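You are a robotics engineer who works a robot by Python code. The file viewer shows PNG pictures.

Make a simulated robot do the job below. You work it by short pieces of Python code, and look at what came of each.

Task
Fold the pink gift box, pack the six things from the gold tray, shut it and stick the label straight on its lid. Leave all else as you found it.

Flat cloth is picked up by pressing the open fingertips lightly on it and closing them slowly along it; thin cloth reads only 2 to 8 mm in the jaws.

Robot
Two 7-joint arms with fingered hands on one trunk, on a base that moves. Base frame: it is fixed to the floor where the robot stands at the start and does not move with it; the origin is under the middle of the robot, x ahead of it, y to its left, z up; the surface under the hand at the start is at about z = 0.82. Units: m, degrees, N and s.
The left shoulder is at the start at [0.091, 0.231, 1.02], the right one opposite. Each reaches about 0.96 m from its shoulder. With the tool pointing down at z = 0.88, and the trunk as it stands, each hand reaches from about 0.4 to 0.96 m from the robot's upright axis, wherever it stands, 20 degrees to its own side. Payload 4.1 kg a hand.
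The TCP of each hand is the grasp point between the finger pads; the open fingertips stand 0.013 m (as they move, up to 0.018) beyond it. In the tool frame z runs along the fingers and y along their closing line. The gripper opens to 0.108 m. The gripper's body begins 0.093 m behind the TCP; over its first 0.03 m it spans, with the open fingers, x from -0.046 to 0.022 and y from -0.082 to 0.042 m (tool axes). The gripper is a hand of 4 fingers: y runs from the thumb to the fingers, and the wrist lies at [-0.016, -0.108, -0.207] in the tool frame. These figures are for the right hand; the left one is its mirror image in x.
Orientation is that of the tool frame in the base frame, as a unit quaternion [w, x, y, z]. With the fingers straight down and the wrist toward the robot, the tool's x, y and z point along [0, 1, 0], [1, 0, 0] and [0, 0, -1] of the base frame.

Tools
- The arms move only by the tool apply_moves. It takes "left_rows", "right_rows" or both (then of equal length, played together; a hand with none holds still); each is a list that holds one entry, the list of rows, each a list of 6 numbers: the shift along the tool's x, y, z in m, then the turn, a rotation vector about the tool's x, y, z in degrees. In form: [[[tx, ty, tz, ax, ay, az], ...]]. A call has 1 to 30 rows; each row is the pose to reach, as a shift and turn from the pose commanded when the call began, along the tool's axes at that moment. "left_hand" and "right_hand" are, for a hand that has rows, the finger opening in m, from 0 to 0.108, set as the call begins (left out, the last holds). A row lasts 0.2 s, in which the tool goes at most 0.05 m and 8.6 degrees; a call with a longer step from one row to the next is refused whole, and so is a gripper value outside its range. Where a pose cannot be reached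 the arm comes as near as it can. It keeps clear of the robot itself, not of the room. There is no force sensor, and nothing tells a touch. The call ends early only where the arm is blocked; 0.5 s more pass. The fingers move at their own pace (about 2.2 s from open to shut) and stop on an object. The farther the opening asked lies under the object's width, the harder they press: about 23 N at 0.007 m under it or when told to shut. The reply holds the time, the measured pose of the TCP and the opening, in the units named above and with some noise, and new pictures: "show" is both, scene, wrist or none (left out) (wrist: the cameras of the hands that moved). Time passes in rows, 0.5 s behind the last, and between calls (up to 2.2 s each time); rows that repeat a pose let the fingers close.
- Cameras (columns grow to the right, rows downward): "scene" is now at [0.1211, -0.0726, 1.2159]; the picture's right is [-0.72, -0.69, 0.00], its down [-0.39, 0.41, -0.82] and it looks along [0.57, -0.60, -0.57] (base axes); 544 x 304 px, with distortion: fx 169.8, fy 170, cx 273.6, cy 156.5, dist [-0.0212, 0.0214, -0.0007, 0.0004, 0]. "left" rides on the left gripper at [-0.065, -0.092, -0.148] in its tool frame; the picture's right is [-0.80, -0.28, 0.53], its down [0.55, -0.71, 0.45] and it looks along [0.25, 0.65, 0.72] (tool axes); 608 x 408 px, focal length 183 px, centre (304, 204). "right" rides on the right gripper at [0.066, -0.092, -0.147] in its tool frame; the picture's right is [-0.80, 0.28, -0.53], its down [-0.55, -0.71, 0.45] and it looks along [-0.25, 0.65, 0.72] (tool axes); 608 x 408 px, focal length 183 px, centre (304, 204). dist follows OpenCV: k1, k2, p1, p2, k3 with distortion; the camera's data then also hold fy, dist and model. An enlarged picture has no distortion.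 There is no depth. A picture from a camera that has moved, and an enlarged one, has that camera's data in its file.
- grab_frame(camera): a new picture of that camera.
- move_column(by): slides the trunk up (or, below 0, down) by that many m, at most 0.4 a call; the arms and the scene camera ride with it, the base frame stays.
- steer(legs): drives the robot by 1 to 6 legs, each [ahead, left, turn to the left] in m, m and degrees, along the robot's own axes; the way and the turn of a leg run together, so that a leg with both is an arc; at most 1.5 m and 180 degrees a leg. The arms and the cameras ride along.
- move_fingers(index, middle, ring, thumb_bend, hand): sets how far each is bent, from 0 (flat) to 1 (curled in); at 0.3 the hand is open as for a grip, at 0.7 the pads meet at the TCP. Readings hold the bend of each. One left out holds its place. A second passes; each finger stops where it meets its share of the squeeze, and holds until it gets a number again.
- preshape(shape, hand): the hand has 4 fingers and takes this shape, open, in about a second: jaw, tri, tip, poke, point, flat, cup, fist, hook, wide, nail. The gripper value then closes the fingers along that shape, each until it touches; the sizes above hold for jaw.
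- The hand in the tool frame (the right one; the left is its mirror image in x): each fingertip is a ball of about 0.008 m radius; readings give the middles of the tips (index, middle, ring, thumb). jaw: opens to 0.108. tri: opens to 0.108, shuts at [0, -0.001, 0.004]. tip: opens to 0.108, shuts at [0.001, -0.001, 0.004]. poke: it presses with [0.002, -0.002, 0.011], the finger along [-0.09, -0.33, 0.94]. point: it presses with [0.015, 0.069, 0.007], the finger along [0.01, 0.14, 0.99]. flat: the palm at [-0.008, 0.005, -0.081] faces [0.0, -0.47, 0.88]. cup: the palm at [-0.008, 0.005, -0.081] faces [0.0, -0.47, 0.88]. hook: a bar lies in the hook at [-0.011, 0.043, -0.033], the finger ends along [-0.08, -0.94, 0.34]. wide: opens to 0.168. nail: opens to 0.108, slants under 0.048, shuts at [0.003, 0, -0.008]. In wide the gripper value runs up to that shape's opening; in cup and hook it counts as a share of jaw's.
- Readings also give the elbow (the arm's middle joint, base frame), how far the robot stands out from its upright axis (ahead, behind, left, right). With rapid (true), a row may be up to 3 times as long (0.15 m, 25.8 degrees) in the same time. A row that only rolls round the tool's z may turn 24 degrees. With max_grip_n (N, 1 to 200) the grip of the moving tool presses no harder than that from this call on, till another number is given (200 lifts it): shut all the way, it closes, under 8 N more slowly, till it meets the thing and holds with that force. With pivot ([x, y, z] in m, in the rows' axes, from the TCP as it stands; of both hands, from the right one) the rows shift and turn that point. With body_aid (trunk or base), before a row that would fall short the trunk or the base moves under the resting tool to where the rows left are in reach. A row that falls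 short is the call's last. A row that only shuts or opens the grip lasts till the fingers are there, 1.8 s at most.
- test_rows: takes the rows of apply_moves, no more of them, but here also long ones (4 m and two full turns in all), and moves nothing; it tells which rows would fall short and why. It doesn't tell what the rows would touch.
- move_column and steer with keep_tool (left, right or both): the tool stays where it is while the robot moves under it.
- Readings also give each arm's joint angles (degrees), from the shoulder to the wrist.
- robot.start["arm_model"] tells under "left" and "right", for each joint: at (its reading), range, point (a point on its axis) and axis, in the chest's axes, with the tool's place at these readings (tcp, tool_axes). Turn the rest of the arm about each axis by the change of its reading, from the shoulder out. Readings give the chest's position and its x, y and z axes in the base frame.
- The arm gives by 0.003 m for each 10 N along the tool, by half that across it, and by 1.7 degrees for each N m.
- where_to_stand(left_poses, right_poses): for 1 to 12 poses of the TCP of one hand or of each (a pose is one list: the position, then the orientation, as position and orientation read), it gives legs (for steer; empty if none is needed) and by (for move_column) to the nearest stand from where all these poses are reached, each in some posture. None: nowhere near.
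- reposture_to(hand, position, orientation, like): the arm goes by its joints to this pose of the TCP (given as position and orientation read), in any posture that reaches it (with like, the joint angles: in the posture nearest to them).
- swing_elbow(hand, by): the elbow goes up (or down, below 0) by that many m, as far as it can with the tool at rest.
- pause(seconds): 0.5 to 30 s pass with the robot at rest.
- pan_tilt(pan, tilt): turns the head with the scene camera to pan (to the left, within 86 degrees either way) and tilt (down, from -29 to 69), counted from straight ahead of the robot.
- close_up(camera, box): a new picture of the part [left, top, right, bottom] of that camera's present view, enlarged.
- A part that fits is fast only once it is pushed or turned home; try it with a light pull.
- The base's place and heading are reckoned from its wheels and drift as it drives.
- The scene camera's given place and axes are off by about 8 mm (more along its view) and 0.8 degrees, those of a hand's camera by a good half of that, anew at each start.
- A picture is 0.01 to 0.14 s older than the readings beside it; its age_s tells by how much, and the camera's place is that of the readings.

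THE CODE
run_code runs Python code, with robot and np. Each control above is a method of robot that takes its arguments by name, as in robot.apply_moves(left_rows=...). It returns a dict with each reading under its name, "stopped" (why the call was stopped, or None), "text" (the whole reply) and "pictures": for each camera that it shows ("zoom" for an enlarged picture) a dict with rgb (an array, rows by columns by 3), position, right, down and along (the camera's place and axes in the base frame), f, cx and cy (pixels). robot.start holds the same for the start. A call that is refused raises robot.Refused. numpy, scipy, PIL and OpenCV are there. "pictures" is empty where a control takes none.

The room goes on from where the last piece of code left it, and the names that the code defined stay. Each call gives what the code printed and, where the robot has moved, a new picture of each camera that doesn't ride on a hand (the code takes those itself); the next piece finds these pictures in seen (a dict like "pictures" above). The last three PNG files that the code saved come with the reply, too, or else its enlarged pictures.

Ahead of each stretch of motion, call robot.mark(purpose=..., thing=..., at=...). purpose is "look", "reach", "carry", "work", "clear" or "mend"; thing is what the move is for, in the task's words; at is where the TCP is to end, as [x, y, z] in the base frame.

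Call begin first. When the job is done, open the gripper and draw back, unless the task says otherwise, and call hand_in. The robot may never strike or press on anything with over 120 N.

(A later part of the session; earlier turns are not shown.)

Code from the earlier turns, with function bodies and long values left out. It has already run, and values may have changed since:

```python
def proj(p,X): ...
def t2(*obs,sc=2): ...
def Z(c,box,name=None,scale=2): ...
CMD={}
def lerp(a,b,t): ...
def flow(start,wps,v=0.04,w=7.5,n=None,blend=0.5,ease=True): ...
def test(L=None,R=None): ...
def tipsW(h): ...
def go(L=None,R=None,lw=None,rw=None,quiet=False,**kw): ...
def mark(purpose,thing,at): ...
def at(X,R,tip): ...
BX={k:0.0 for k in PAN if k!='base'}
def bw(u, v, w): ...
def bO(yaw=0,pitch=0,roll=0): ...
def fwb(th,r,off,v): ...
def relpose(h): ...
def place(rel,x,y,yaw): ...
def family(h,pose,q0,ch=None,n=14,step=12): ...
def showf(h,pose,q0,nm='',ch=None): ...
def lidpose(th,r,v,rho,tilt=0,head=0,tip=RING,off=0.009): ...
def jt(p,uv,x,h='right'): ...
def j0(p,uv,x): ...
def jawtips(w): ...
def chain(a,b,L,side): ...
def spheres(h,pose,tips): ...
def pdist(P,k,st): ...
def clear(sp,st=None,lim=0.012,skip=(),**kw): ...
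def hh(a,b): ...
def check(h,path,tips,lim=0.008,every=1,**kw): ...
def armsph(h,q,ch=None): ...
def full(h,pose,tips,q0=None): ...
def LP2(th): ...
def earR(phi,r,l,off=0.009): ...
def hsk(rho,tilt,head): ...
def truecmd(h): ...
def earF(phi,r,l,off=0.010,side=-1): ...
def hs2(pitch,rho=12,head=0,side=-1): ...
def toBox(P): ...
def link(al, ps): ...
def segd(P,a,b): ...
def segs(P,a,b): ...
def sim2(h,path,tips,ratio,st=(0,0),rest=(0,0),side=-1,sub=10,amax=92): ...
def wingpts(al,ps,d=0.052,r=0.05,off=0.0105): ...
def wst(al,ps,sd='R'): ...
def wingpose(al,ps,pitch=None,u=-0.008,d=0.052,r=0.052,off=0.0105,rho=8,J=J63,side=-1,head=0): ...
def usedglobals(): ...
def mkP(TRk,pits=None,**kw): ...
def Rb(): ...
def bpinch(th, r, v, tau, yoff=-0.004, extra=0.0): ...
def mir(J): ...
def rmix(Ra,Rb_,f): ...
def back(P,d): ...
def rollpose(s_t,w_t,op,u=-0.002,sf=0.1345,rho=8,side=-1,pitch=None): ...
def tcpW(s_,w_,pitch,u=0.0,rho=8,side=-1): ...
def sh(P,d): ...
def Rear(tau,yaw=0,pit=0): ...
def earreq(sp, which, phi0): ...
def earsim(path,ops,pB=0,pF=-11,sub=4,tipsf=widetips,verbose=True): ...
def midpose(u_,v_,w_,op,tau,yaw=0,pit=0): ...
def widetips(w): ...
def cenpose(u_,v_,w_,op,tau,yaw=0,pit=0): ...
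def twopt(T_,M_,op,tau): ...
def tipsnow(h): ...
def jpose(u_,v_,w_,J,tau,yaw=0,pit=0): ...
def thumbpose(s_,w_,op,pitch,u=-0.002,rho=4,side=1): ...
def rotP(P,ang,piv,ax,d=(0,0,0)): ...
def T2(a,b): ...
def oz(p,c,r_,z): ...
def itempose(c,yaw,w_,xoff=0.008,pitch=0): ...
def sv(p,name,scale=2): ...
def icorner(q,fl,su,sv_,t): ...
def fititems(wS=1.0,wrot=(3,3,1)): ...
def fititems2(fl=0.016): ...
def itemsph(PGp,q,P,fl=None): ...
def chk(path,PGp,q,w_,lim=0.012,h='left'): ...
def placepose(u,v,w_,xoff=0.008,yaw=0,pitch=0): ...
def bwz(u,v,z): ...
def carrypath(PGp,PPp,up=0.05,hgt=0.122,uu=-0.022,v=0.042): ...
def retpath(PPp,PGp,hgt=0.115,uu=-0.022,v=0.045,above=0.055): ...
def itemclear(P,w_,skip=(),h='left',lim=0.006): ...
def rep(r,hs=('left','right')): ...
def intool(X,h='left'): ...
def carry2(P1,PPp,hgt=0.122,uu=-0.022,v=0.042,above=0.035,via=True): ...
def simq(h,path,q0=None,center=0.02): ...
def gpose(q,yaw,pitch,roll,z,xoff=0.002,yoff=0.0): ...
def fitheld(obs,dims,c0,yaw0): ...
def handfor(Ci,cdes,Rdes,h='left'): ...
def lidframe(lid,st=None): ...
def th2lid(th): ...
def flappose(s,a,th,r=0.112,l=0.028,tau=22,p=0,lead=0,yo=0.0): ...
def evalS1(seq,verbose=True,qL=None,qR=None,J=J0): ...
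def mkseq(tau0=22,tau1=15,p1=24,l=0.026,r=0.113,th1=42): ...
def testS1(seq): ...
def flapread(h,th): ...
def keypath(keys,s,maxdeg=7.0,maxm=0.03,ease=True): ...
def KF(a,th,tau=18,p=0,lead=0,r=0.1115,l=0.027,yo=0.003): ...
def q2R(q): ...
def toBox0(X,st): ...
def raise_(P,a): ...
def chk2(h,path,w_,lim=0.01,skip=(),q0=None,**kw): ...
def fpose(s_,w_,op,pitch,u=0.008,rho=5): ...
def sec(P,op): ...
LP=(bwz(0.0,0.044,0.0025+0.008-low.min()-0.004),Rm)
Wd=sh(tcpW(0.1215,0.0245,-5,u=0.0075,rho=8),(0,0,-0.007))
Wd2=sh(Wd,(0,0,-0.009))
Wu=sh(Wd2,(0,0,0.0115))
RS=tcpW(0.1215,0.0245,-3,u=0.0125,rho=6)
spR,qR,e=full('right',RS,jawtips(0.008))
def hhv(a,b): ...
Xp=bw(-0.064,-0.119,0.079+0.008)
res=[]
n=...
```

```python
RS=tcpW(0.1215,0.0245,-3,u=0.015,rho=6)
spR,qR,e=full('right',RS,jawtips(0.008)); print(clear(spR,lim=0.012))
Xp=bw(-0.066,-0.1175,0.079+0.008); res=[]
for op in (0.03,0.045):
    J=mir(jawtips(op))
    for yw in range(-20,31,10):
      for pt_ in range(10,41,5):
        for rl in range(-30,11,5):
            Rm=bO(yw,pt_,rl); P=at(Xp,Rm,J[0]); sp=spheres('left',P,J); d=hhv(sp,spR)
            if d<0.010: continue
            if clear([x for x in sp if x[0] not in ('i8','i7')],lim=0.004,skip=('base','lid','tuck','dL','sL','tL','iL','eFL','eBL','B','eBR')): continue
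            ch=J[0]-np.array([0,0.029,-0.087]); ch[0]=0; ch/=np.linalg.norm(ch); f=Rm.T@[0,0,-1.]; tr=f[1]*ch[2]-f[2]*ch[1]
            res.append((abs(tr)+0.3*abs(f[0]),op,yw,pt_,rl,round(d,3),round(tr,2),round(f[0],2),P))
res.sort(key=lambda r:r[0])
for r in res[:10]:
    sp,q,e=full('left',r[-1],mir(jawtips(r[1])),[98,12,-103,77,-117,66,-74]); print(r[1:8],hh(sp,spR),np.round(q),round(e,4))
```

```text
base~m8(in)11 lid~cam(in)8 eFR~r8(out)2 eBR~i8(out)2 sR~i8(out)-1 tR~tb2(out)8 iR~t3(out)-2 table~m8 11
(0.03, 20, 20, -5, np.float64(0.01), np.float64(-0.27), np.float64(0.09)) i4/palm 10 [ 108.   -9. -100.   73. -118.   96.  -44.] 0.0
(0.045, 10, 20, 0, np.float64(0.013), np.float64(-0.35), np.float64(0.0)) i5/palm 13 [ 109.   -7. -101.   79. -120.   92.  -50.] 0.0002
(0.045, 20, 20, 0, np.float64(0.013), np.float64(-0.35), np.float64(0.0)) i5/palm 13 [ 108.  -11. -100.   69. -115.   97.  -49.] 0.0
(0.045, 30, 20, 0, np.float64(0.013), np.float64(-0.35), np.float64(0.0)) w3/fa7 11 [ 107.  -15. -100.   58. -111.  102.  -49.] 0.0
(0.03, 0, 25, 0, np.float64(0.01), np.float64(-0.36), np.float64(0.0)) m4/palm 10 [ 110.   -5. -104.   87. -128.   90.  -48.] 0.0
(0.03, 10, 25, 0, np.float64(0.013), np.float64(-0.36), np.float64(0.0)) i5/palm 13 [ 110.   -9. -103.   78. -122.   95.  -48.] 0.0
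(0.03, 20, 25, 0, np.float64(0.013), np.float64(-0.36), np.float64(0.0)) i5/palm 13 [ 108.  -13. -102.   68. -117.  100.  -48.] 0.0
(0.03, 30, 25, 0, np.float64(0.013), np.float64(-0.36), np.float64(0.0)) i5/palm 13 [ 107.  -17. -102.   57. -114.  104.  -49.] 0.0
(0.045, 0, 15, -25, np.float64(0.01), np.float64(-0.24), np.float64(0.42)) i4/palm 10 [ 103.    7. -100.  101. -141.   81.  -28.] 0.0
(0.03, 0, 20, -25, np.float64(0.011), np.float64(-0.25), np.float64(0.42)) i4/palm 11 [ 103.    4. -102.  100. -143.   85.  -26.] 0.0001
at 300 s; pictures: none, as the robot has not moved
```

```python
Jp=mir(jawtips(0.045)); Rp=bO(10,22,-6)
LH=at(Xp+[0,0,0.008],Rp,Jp[0])
RS=tcpW(0.1205,0.0245,-3,u=0.015,rho=6)
L1=sh(LP,Rb()@[-0.006,0,0.085]); L1=(L1[0],rmix(LP[1],Rp,0.2))
pL1=[sh(LP,(0,0,0.012)),sh(LP,(0,0,0.04)),lerp(sh(LP,(0,0,0.07)),L1,0.3),L1]
pR1=[lerp(CMD['right'],RS,0.6),RS]
pL2=flow(L1,[(bwz(-0.075,0.01,0.122),rmix(LP[1],Rp,0.7)),sh(LH,Rb()@[-0.022,0.02,0.012]),LH],v=0.03)
a=chk2('left',pL1,0.097,lim=0.005)+chk2('left',pL2,lambda i:max(0.045,0.085-0.01*i),lim=0.008); print([hh(x,spR) for x in a])
t=test(L=pL1+pL2,R=pR1)
```

```text
q end [ 102.   33. -102.  105. -128.   65.  -57.]
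   l 8 [-0.096 -0.115  0.087] tR~i8(out)7 
  q end [ 106.   -5.  -98.   83. -127.   96.  -44.]
['cam/w0 26', 'cam/w0 18', 'cam/w0 24', 'palm/w0 28', 'palm/w0 20', 'palm/w0 6', 'palm/w0 1', 'i1/w0 4', 'i4/flange 6', 'i4/flange 15', 'm4/flange 29', 'i5/palm 17', 'i5/palm 12']
every row is in reach
left fingertips at the last pose, as now bent (base frame): [[0.493, -0.773, 0.925], [0.491, -0.754, 0.923], [0.487, -0.737, 0.925], [0.389, -0.777, 0.882]]
right fingertips at the last pose, as now bent (base frame): [[0.561, -0.804, 0.84], [0.543, -0.802, 0.838], [0.525, -0.803, 0.84], [0.552, -0.761, 0.842]]
at 300 s; pictures: scene
```

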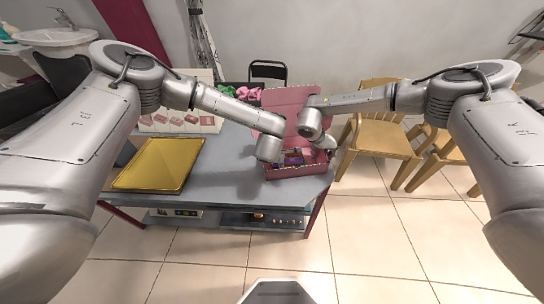

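```python
L1=(bwz(-0.006,0.055,0.102),bO(0,4,-14))
pL1=[sh(LP,(0,0,0.012)),sh(LP,Rb()@[0,0.003,0.04]),lerp(sh(LP,(0,0,0.07)),L1,0.4),L1]
pL2=flow(L1,[(bwz(-0.11,0.04,0.118),rmix(L1[1],Rp,0.7)),sh(LH,Rb()@[-0.035,0.025,0.008]),LH],v=0.035)
a=chk2('left',pL1,0.097,lim=0.005)+chk2('left',pL2,lambda i:max(0.045,0.085-0.01*i),lim=0.008); ds=[hhv(x,spR) for x in a]; print(np.round(ds,3))
t=test(L=pL1+pL2,R=pR1)
if min(ds)>0.011 and 'short' not in t['text']:
    mark('mend',"gift box's right inner wall",LH[0]); go(L=pL1,R=pR1,rw=0.0,max_grip_n=16,quiet=True); go(L=pL2,lw=0.045,max_grip_n=200)
    print(np.round([[toBox(t)[0],-toBox(t)[1],t[2]] for t in tipsW('right')],4))
    zl_=Z('left',[250,130,400,290],'zl.png'); zr_=Z('right',[260,220,400,330],'zr.png'); zb=Z('scene',[290,130,350,185],'zb.png')
```

```text
q end [ 102.   36. -102.  108. -130.   62.  -57.]
   l 8 [-0.096 -0.115  0.087] tR~i8(out)7 
  q end [ 105.   -5.  -97.   84. -128.   97.  -45.]
[0.026 0.019 0.028 0.04  0.038 0.032 0.035 0.035 0.035 0.035 0.04  0.02  0.012]
every row is in reach
left fingertips at the last pose, as now bent (base frame): [[0.493, -0.773, 0.925], [0.491, -0.754, 0.923], [0.487, -0.737, 0.925], [0.389, -0.777, 0.882]]
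right fingertips at the last pose, as now bent (base frame): [[0.561, -0.804, 0.84], [0.543, -0.802, 0.838], [0.525, -0.803, 0.84], [0.552, -0.761, 0.842]]
t 302.4 stopped None chest z 1.1886
t 305.4 stopped None chest z 1.1919
  l [-0.0753 -0.2056  0.0865] [18.  21.7 -5.8] err mm [ 0.5  1.  -0.1] deg 0.4 w 0.0445 wide [0.53, 0.53, 0.53, 0.54]
     tips [[-0.0094, 0.0303, 0.0047], [0.0102, 0.0317, 0.0044], [0.0267, 0.0311, 0.0003], [0.0034, -0.0303, 0.0028]] q [99.3, -2.9, -92.2, 84.9, -135.2, 102.0, -49.0] elb [-0.17  0.05  0.4 ]
  r [ 0.0368 -0.1983  0.0241] [-81.6  -3.    6.2] err mm [ 1.6 -1.4 -0.4] deg 0.4 w 0.0059 jaw [0.71, 0.7, 0.71, 0.64]
     tips [[0.0084, 0.0063, 0.0037], [-0.0107, 0.0065, 0.0043], [-0.0264, 0.007, -0.0009], [0.0004, -0.0139, 0.0018]] q [84.5, 39.8, -95.7, 82.7, -110.6, 90.9, -32.7] elb [-0.15 -0.37  0.39]
[[ 0.0252  0.1282  0.021 ]
 [ 0.0063  0.1285  0.0183]
 [-0.0098  0.1293  0.0218]
 [ 0.0168  0.1081  0.0231]]
at 305 s; pictures: scene, zl.png, zr.png, zb.png
```

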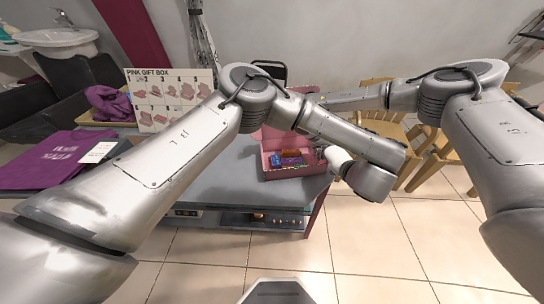

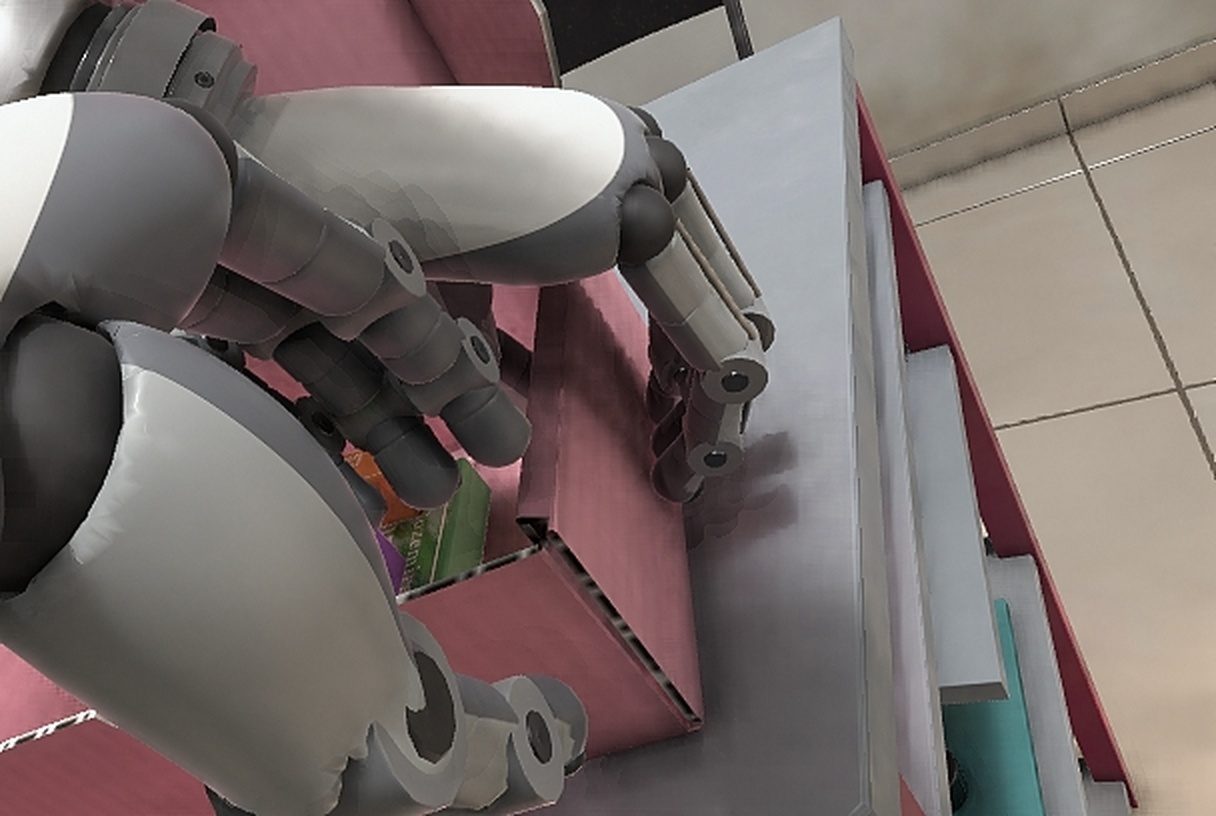

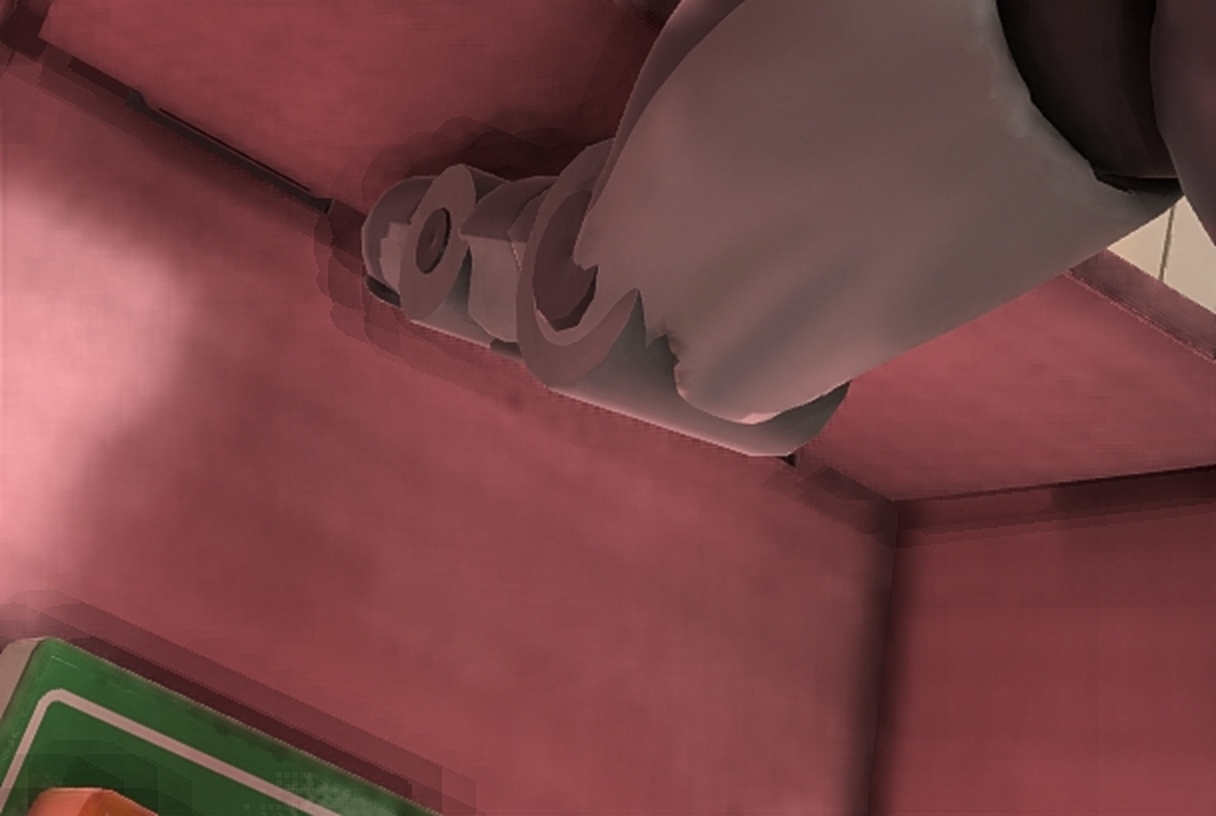

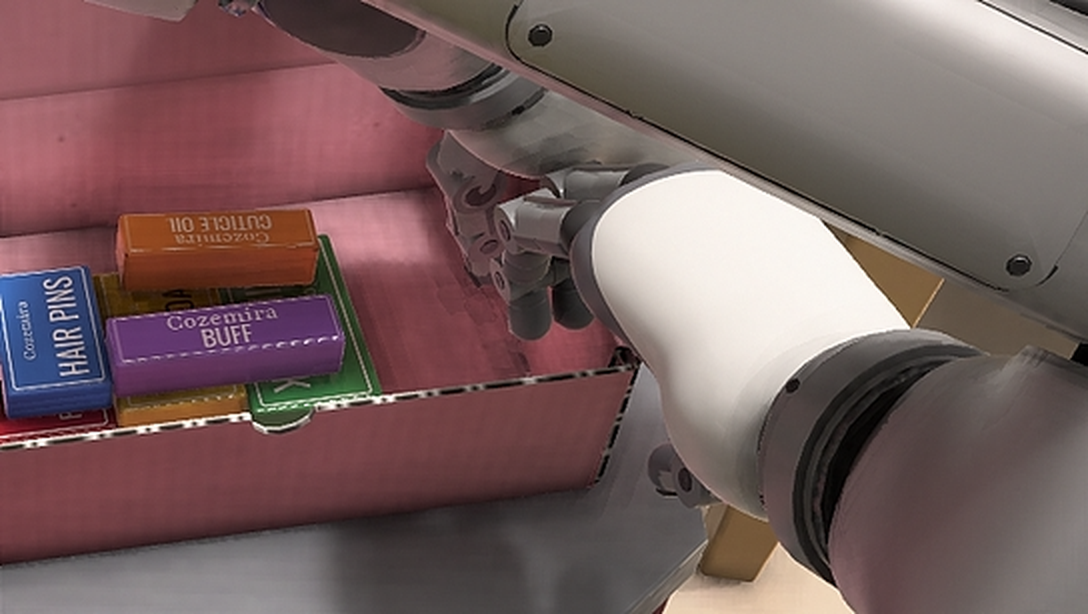

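```python
X,_=t2((zl_,517,520),(zb,618,347)); print('inner corner',np.round(toBox(X),4),_)
for z in (0.078,0.080): print(z,[np.round(toBox(oz(zl_,*c,z)),4) for c in ((517,520),(525,420),(549,519),(556,400))])
print(np.round([toBox(t) for t in tipsW('left')],4)); print((proj(zl_,tipsW('left'))+.25)*2)
```

```text
inner corner [-0.0764 -0.1141  0.0809] [0.0005, 0.0005]
0.078 [array([-0.0733, -0.1122,  0.078 ]), array([-0.0368, -0.1113,  0.078 ]), array([-0.0768, -0.1203,  0.078 ]), array([-0.0338, -0.1201,  0.078 ])]
0.08 [array([-0.0759, -0.1136,  0.08  ]), array([-0.04  , -0.1127,  0.08  ]), array([-0.0794, -0.1216,  0.08  ]), array([-0.0371, -0.1213,  0.08  ])]
[[-0.0647 -0.1172  0.0942]
 [-0.0669 -0.0977  0.093 ]
 [-0.0719 -0.0816  0.095 ]
 [-0.1227 -0.1166  0.0724]]
[[501.8695 434.8215]
 [428.6456 476.4946]
 [360.5548 510.2424]
 [534.0248 727.7084]]
at 305 s; pictures: none, as the robot has not moved
```

```python
LPr=at(bw(-0.066,-0.1158,0.0775),Rp,Jp[0])
go(L=[lerp(LH,LPr,0.45),lerp(LH,LPr,0.75),LPr])
print(np.round([toBox(t) for t in tipsW('left')],4))
zl_=Z('left',[270,180,370,270],'zl.png'); zr_=Z('right',[255,215,335,275],'zr.png')
```

```text
t 306.5 stopped None chest z 1.1963
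  l [-0.0762 -0.2049  0.0755] [17.9 23.  -6.3] err mm [-0.2 -0.1  6.4] deg 1.1 w 0.0461 wide [0.52, 0.53, 0.53, 0.54]
     tips [[-0.009, 0.0317, 0.0042], [0.0102, 0.0317, 0.0044], [0.0267, 0.0311, 0.0003], [0.0034, -0.0303, 0.0028]] q [95.7, -3.6, -91.6, 84.7, -140.0, 104.0, -49.8] elb [-0.17  0.05  0.38]
  r [ 0.0363 -0.197   0.0241] [-81.8  -3.    6.3] err mm [ 1.1 -0.2 -0.4] deg 0.4 w 0.0046 jaw [0.7, 0.7, 0.71, 0.64]
     tips [[0.0092, 0.0059, 0.0036], [-0.0091, 0.0058, 0.0044], [-0.0264, 0.007, -0.0009], [-0.0004, -0.0147, 0.0015]] q [84.1, 39.5, -95.8, 82.2, -110.8, 90.7, -32.8] elb [-0.15 -0.37  0.39]
[[-0.0647 -0.1157  0.085 ]
 [-0.0679 -0.0969  0.0827]
 [-0.0729 -0.0807  0.0844]
 [-0.1231 -0.1159  0.0608]]
at 307 s; pictures: scene, zl.png, zr.png
```

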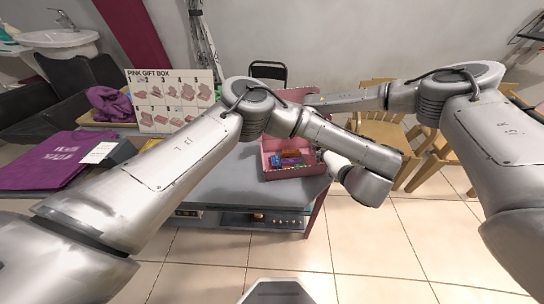

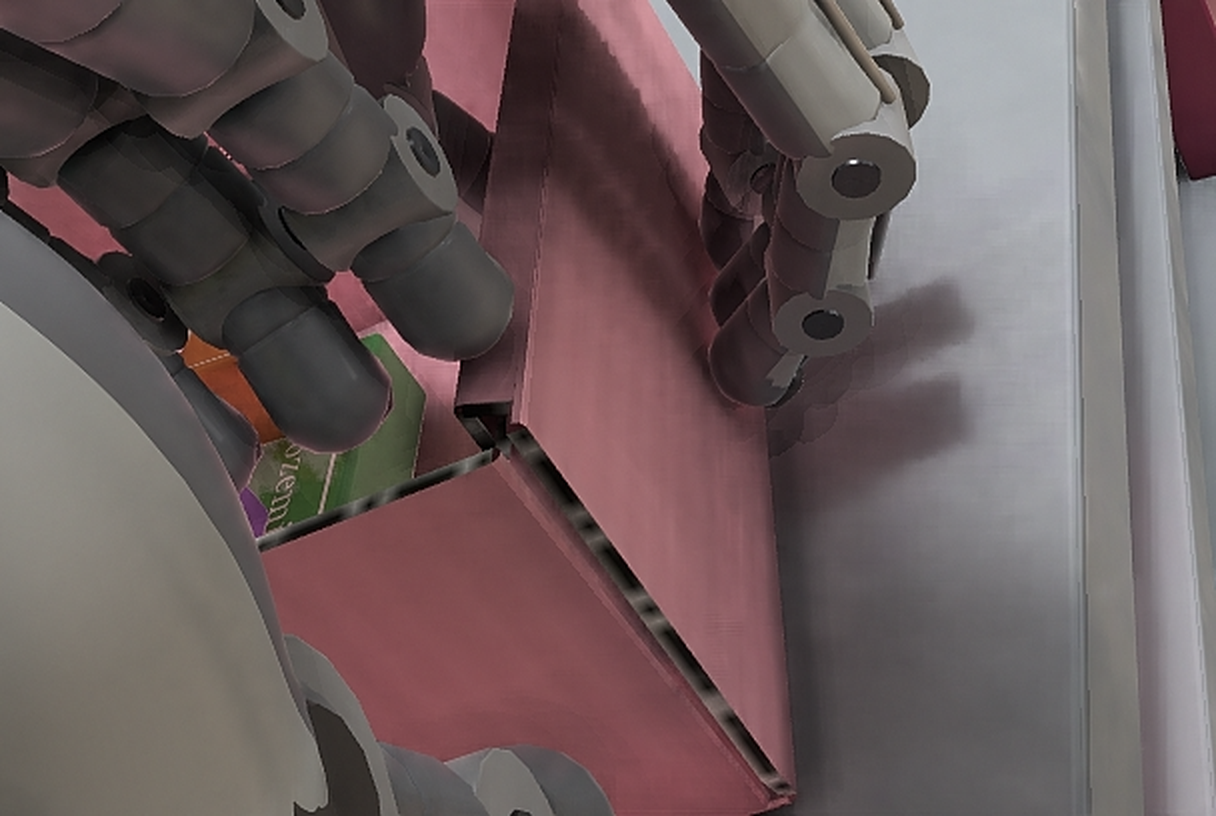

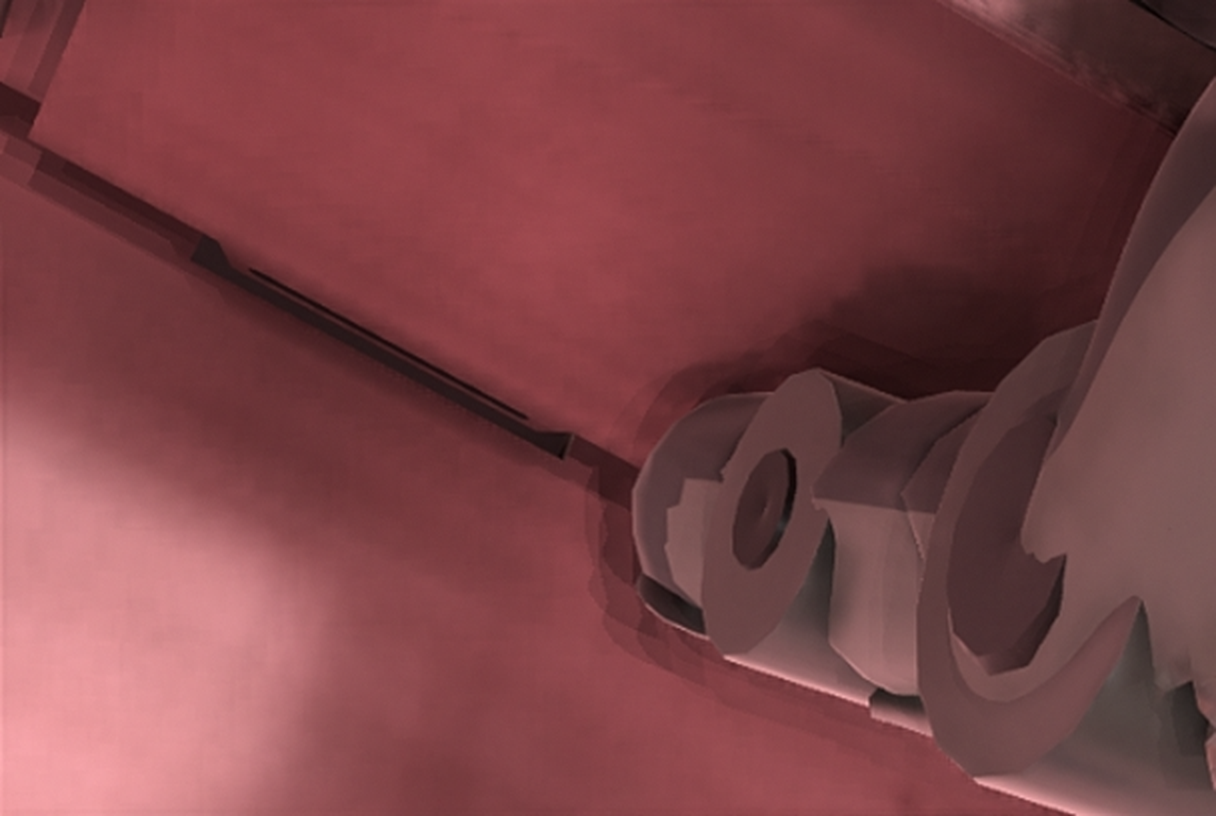

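```python
LPr2=sh(LPr,(0,0,-0.005))
go(L=[lerp(LPr,LPr2,0.6),LPr2])
print(np.round([toBox(t) for t in tipsW('left')],4))
zl_=Z('left',[270,180,370,270],'zl.png'); zr_=Z('right',[255,215,335,275],'zr.png')
```

```text
t 307.4 stopped None chest z 1.1946
  l [-0.0777 -0.2067  0.0735] [17.7 23.7 -6.5] err mm [-1.7 -1.8  9.4] deg 1.8 w 0.0461 wide [0.51, 0.53, 0.53, 0.53]
     tips [[-0.0075, 0.0331, 0.0048], [0.0102, 0.0317, 0.0044], [0.0267, 0.0311, 0.0003], [0.0034, -0.0303, 0.0028]] q [95.6, -4.2, -92.1, 84.4, -140.5, 104.3, -49.3] elb [-0.17  0.05  0.38]
  r [ 0.0363 -0.1973  0.0238] [-81.9  -2.9   5.9] err mm [ 1.2 -0.5 -0.7] deg 0.2 w 0.0042 jaw [0.7, 0.7, 0.71, 0.64]
     tips [[0.0106, 0.0049, 0.0036], [-0.0087, 0.0062, 0.0038], [-0.0268, 0.0061, -0.0019], [-0.0005, -0.0152, 0.0029]] q [84.1, 39.3, -95.8, 81.6, -110.5, 90.8, -33.3] elb [-0.15 -0.37  0.39]
[[-0.0653 -0.1155  0.0832]
 [-0.0697 -0.0985  0.081 ]
 [-0.0747 -0.0823  0.0826]
 [-0.1247 -0.1174  0.0585]]
at 307 s; pictures: scene, zl.png, zr.png
```

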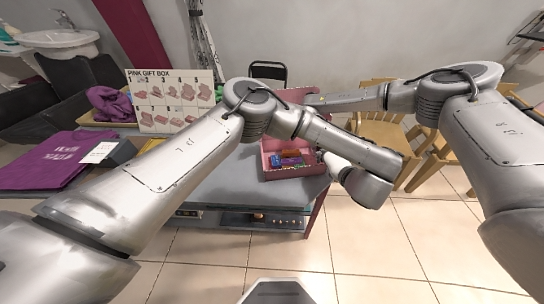

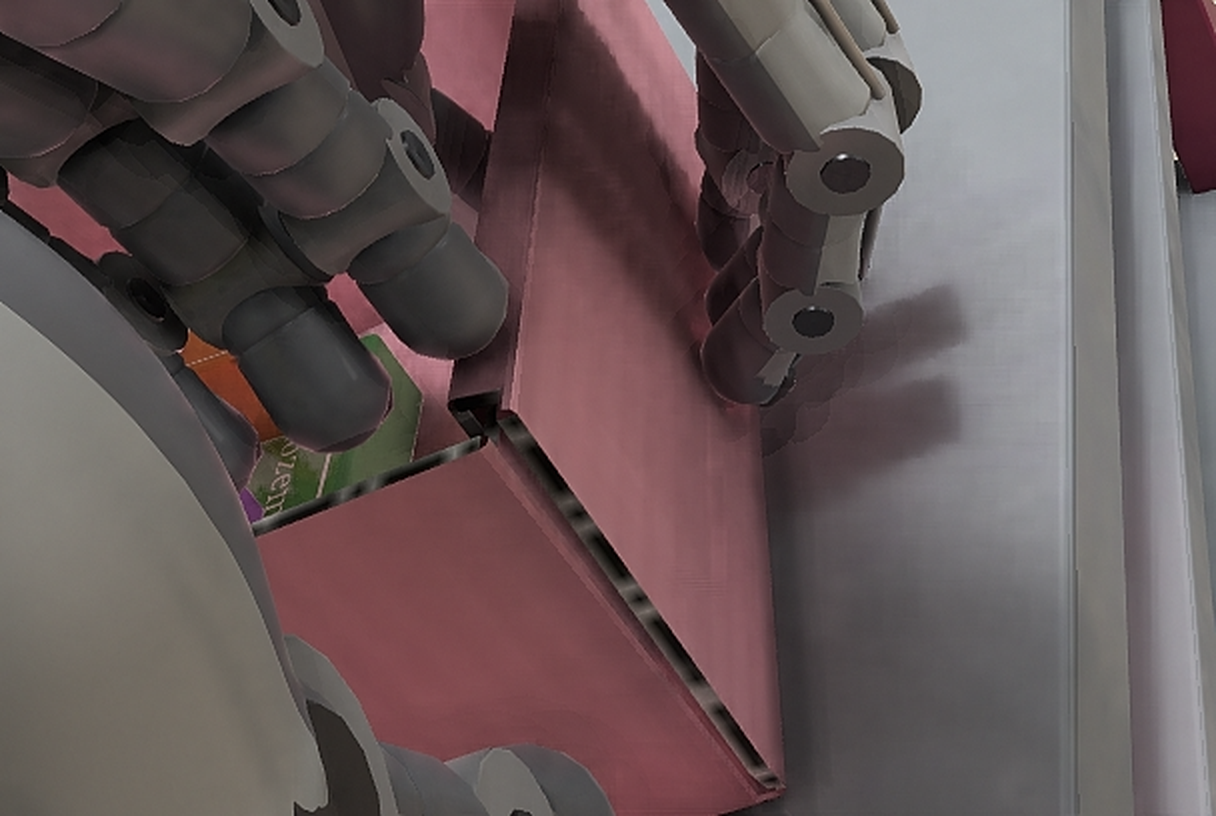

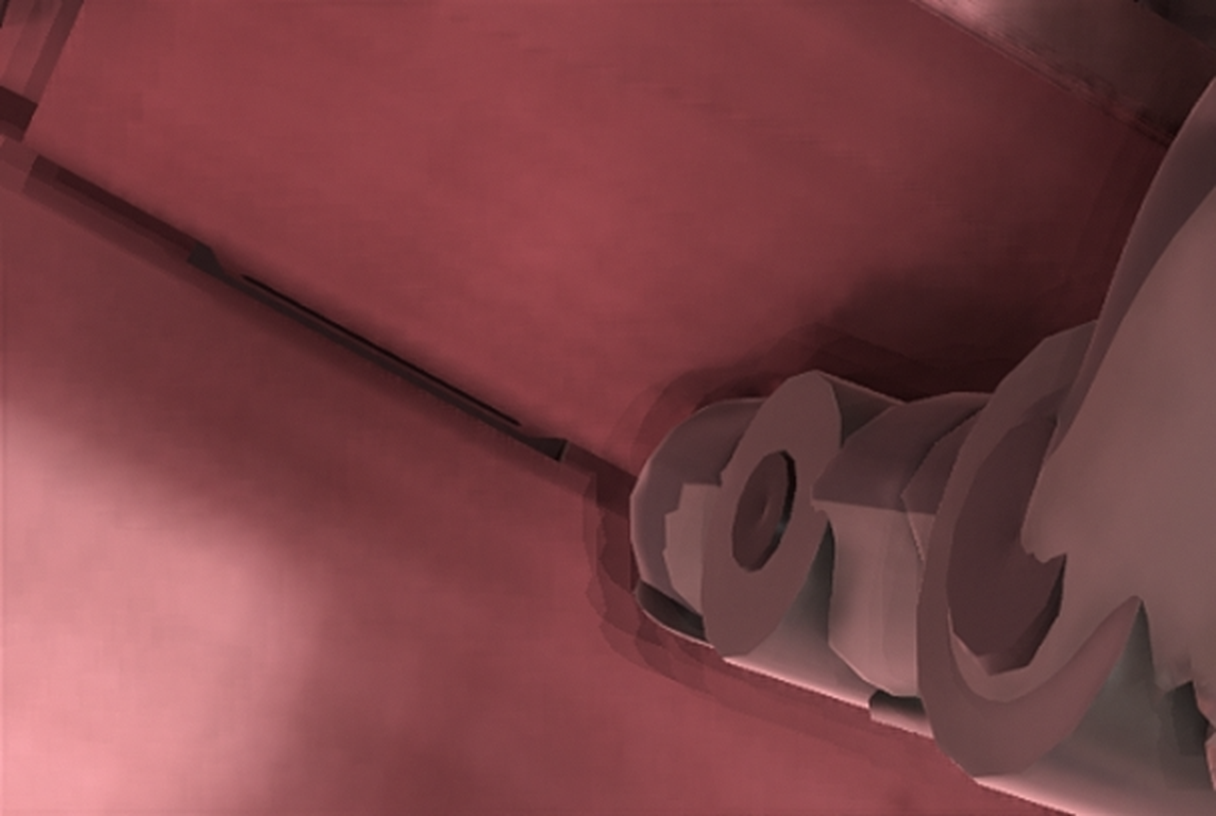

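```python
LPr3=sh(LPr2,Rb()@[0.001,0.0005,-0.005])
go(L=[lerp(LPr2,LPr3,0.6),LPr3])
print(np.round([toBox(t) for t in tipsW('left')],4))
zl_=Z('left',[270,180,370,270],'zl.png'); zr_=Z('right',[255,215,335,275],'zr.png')
```

```text
t 308.3 stopped None chest z 1.1958
  l [-0.0774 -0.2063  0.0739] [17.7 24.6 -6.7] err mm [-2.3 -2.  14.8] deg 2.7 w 0.0462 wide [0.52, 0.53, 0.53, 0.53]
     tips [[-0.0086, 0.0314, 0.0041], [0.0102, 0.0317, 0.0044], [0.0267, 0.0311, 0.0003], [0.0034, -0.0303, 0.0028]] q [95.6, -4.4, -92.6, 84.3, -141.0, 104.5, -48.8] elb [-0.17  0.05  0.38]
  r [ 0.0361 -0.1973  0.0239] [-81.9  -2.8   5.8] err mm [ 1.  -0.4 -0.6] deg 0.3 w 0.004 jaw [0.7, 0.7, 0.71, 0.64]
     tips [[0.0106, 0.0049, 0.0036], [-0.0087, 0.0062, 0.0038], [-0.0268, 0.0061, -0.0019], [-0.0005, -0.0152, 0.0029]] q [84.0, 39.3, -95.8, 81.4, -110.5, 90.7, -33.4] elb [-0.15 -0.37  0.39]
[[-0.0667 -0.1165  0.0842]
 [-0.0695 -0.098   0.0819]
 [-0.0745 -0.0818  0.0834]
 [-0.1241 -0.1171  0.0584]]
at 309 s; pictures: scene, zl.png, zr.png
```

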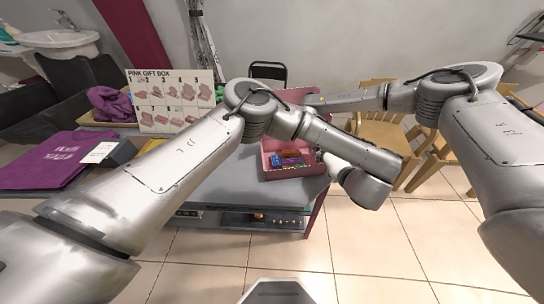

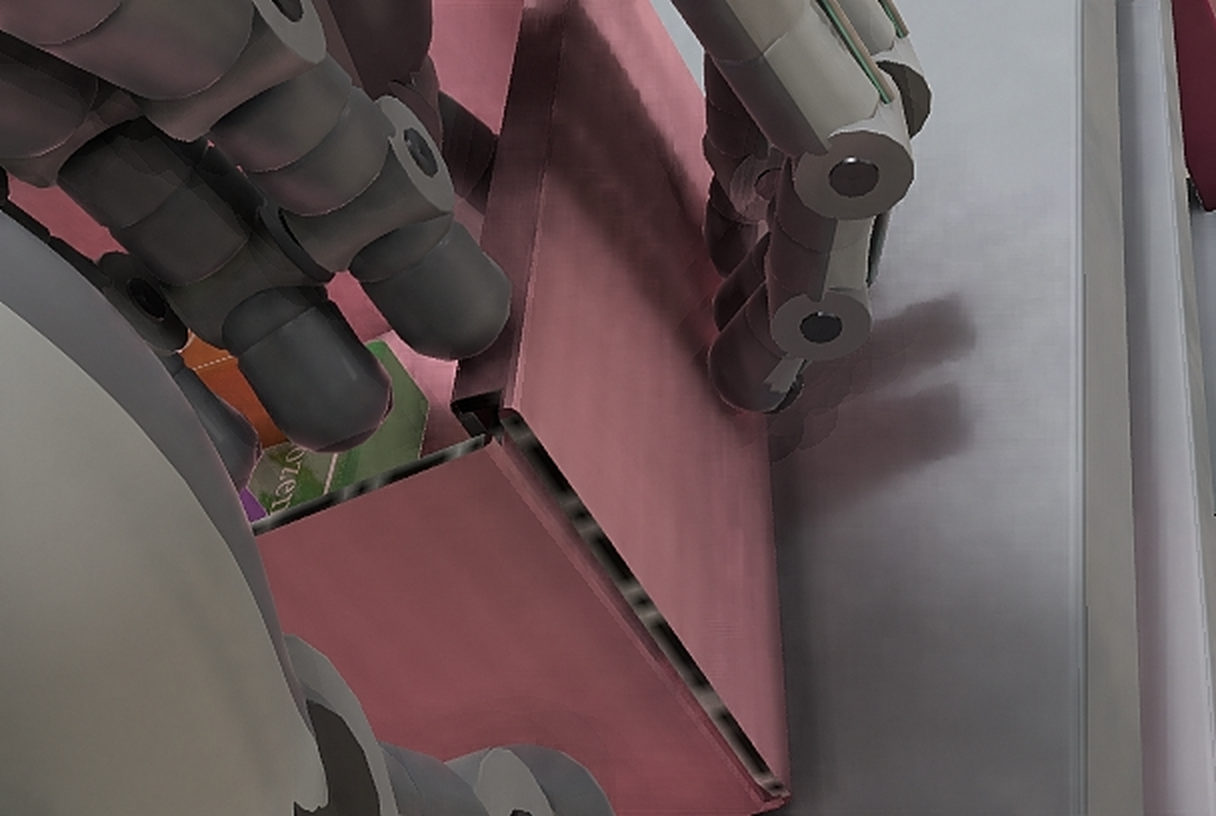

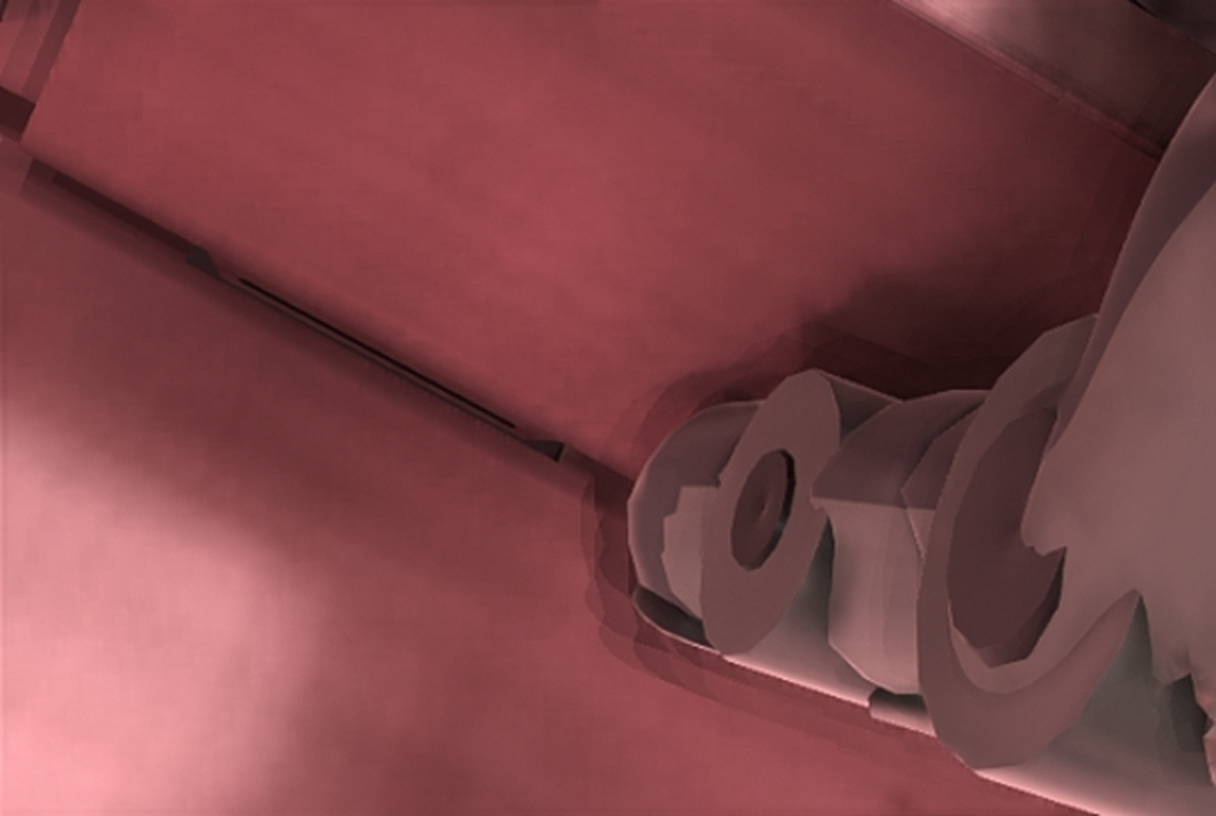

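```python
go(R=[CMD['right']],rw=0.03,max_grip_n=200)
print(np.round([toBox(t) for t in tipsW('left')],4))
zl_=Z('left',[270,180,370,270],'zl.png'); zr_=Z('right',[255,215,335,275],'zr.png')
```

```text
t 310.8 stopped None chest z 1.1957
  l [-0.0763 -0.2056  0.0715] [17.7 24.3 -6.8] err mm [-1.2 -1.3 12.4] deg 2.4 w 0.0458 wide [0.53, 0.53, 0.53, 0.53]
     tips [[-0.0086, 0.0302, 0.0048], [0.0102, 0.0317, 0.0044], [0.0267, 0.0311, 0.0003], [0.0034, -0.0303, 0.0028]] q [95.5, -4.3, -92.6, 84.2, -141.1, 104.2, -48.9] elb [-0.18  0.05  0.38]
  r [ 0.0362 -0.1966  0.0248] [-81.9  -3.2   5.8] err mm [1.1 0.2 0.3] deg 0.3 w 0.0304 jaw [0.59, 0.59, 0.59, 0.59]
     tips [[0.0083, 0.0241, 0.0041], [-0.0104, 0.0228, 0.0039], [-0.0282, 0.0221, 0.0003], [-0.0014, -0.0237, 0.0035]] q [84.1, 39.3, -95.7, 81.2, -110.3, 90.7, -33.8] elb [-0.15 -0.37  0.39]
[[-0.0663 -0.1162  0.0805]
 [-0.0683 -0.0974  0.0792]
 [-0.0733 -0.0813  0.0808]
 [-0.123  -0.1166  0.0562]]
at 311 s; pictures: scene, zl.png, zr.png
```

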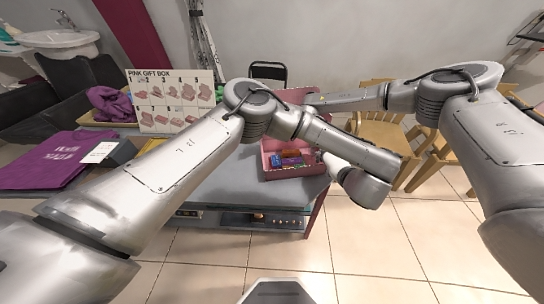

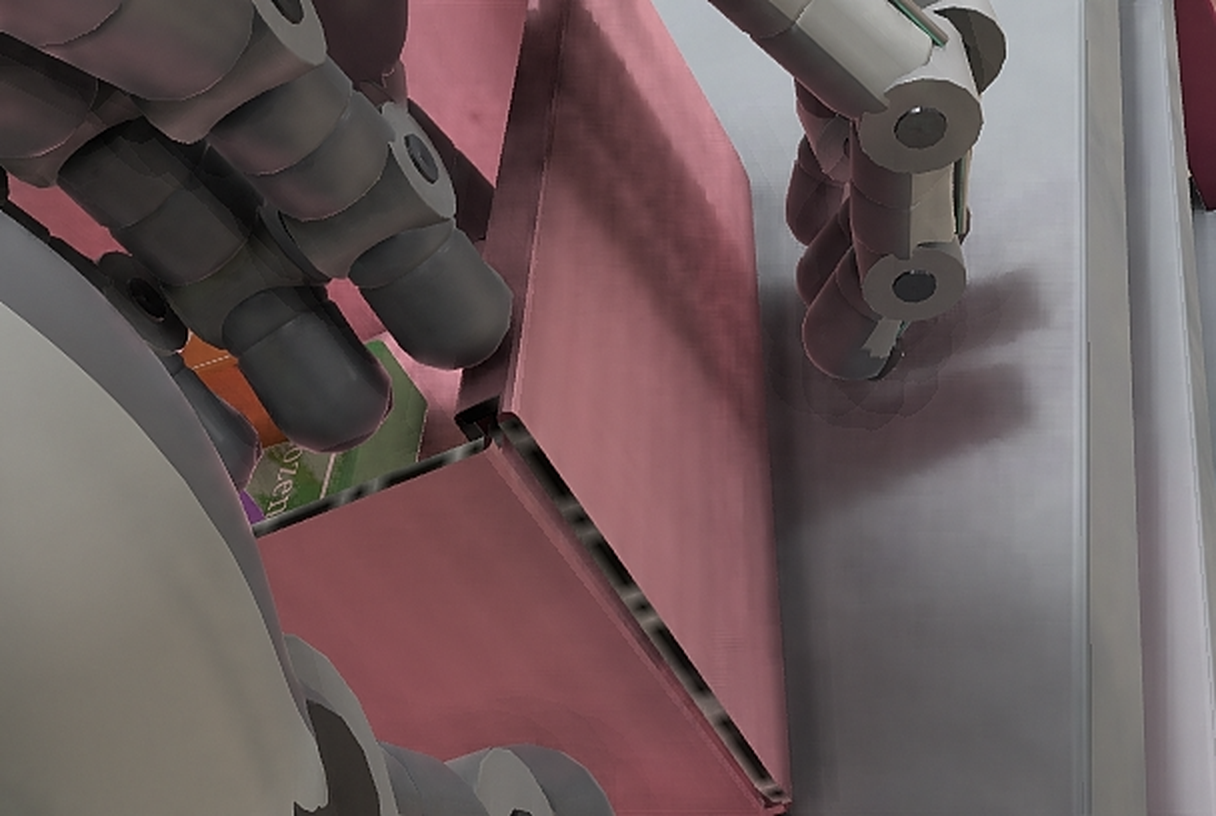

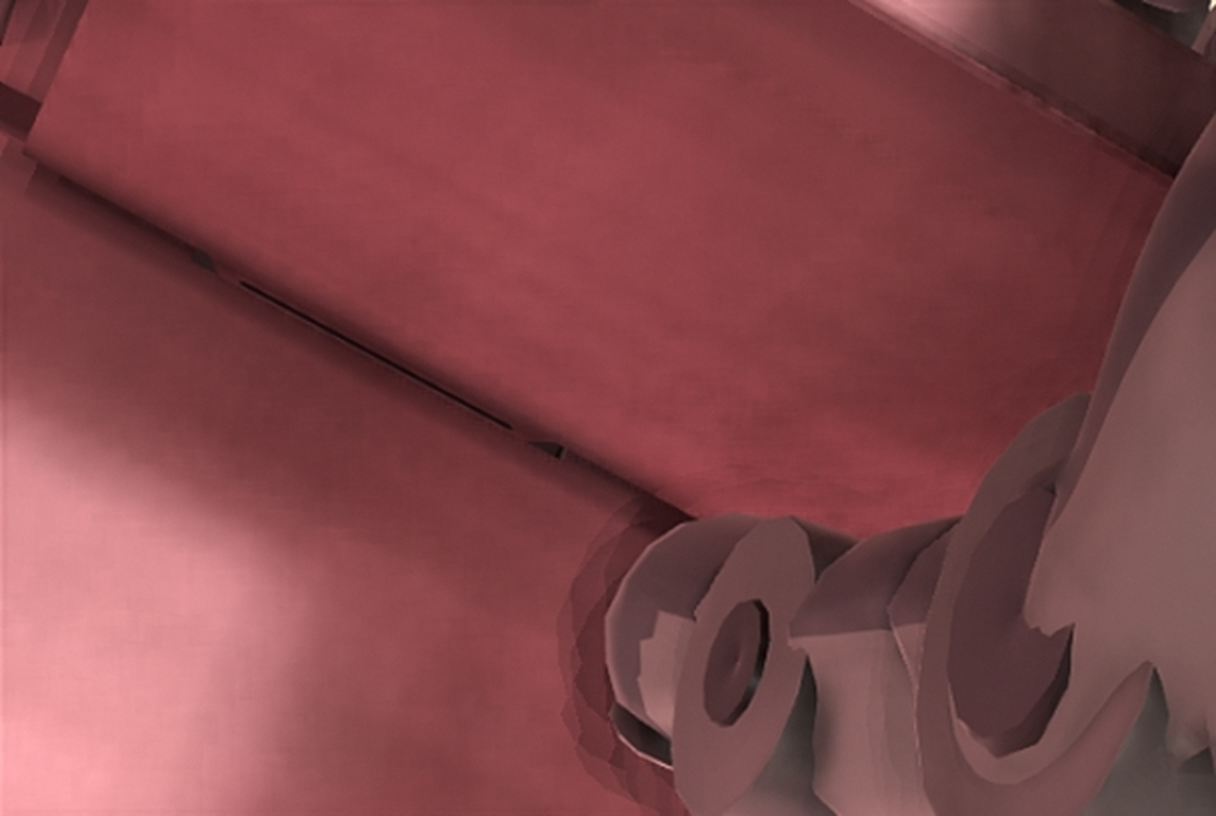

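```python
LU=sh(LH,Rb()@[-0.012,0.004,0.006])
mark('clear',"gift box's right inner wall",LU[0]); go(L=[lerp(LPr3,LH,0.5),lerp(LPr3,LH,0.9),LU])
zl_=Z('left',[270,180,370,270],'zl.png'); zr_=Z('right',[255,215,335,275],'zr.png'); zs_=Z('scene',[310,150,335,175],'zb.png')
```

```text
t 311.9 stopped None chest z 1.1935
  l [-0.0887 -0.2045  0.0926] [18.  22.1 -5.9] err mm [-0.4 -0.2  0. ] deg 0.1 w 0.0432 wide [0.55, 0.53, 0.53, 0.55]
     tips [[-0.0094, 0.0276, 0.0037], [0.0102, 0.0317, 0.0044], [0.0267, 0.0311, 0.0003], [0.0034, -0.0303, 0.0028]] q [97.1, -2.6, -89.4, 87.5, -138.0, 106.2, -50.0] elb [-0.17  0.05  0.39]
  r [ 0.0377 -0.1973  0.0242] [-81.9  -3.2   5.7] err mm [ 2.5 -0.5 -0.3] deg 0.4 w 0.0304 jaw [0.59, 0.59, 0.59, 0.59]
     tips [[0.0083, 0.0241, 0.0041], [-0.0104, 0.0228, 0.0039], [-0.0282, 0.0221, 0.0003], [-0.0014, -0.0237, 0.0035]] q [84.3, 39.5, -95.6, 81.8, -110.3, 90.9, -33.5] elb [-0.15 -0.37  0.39]
at 312 s; pictures: scene, zl.png, zr.png, zb.png
```

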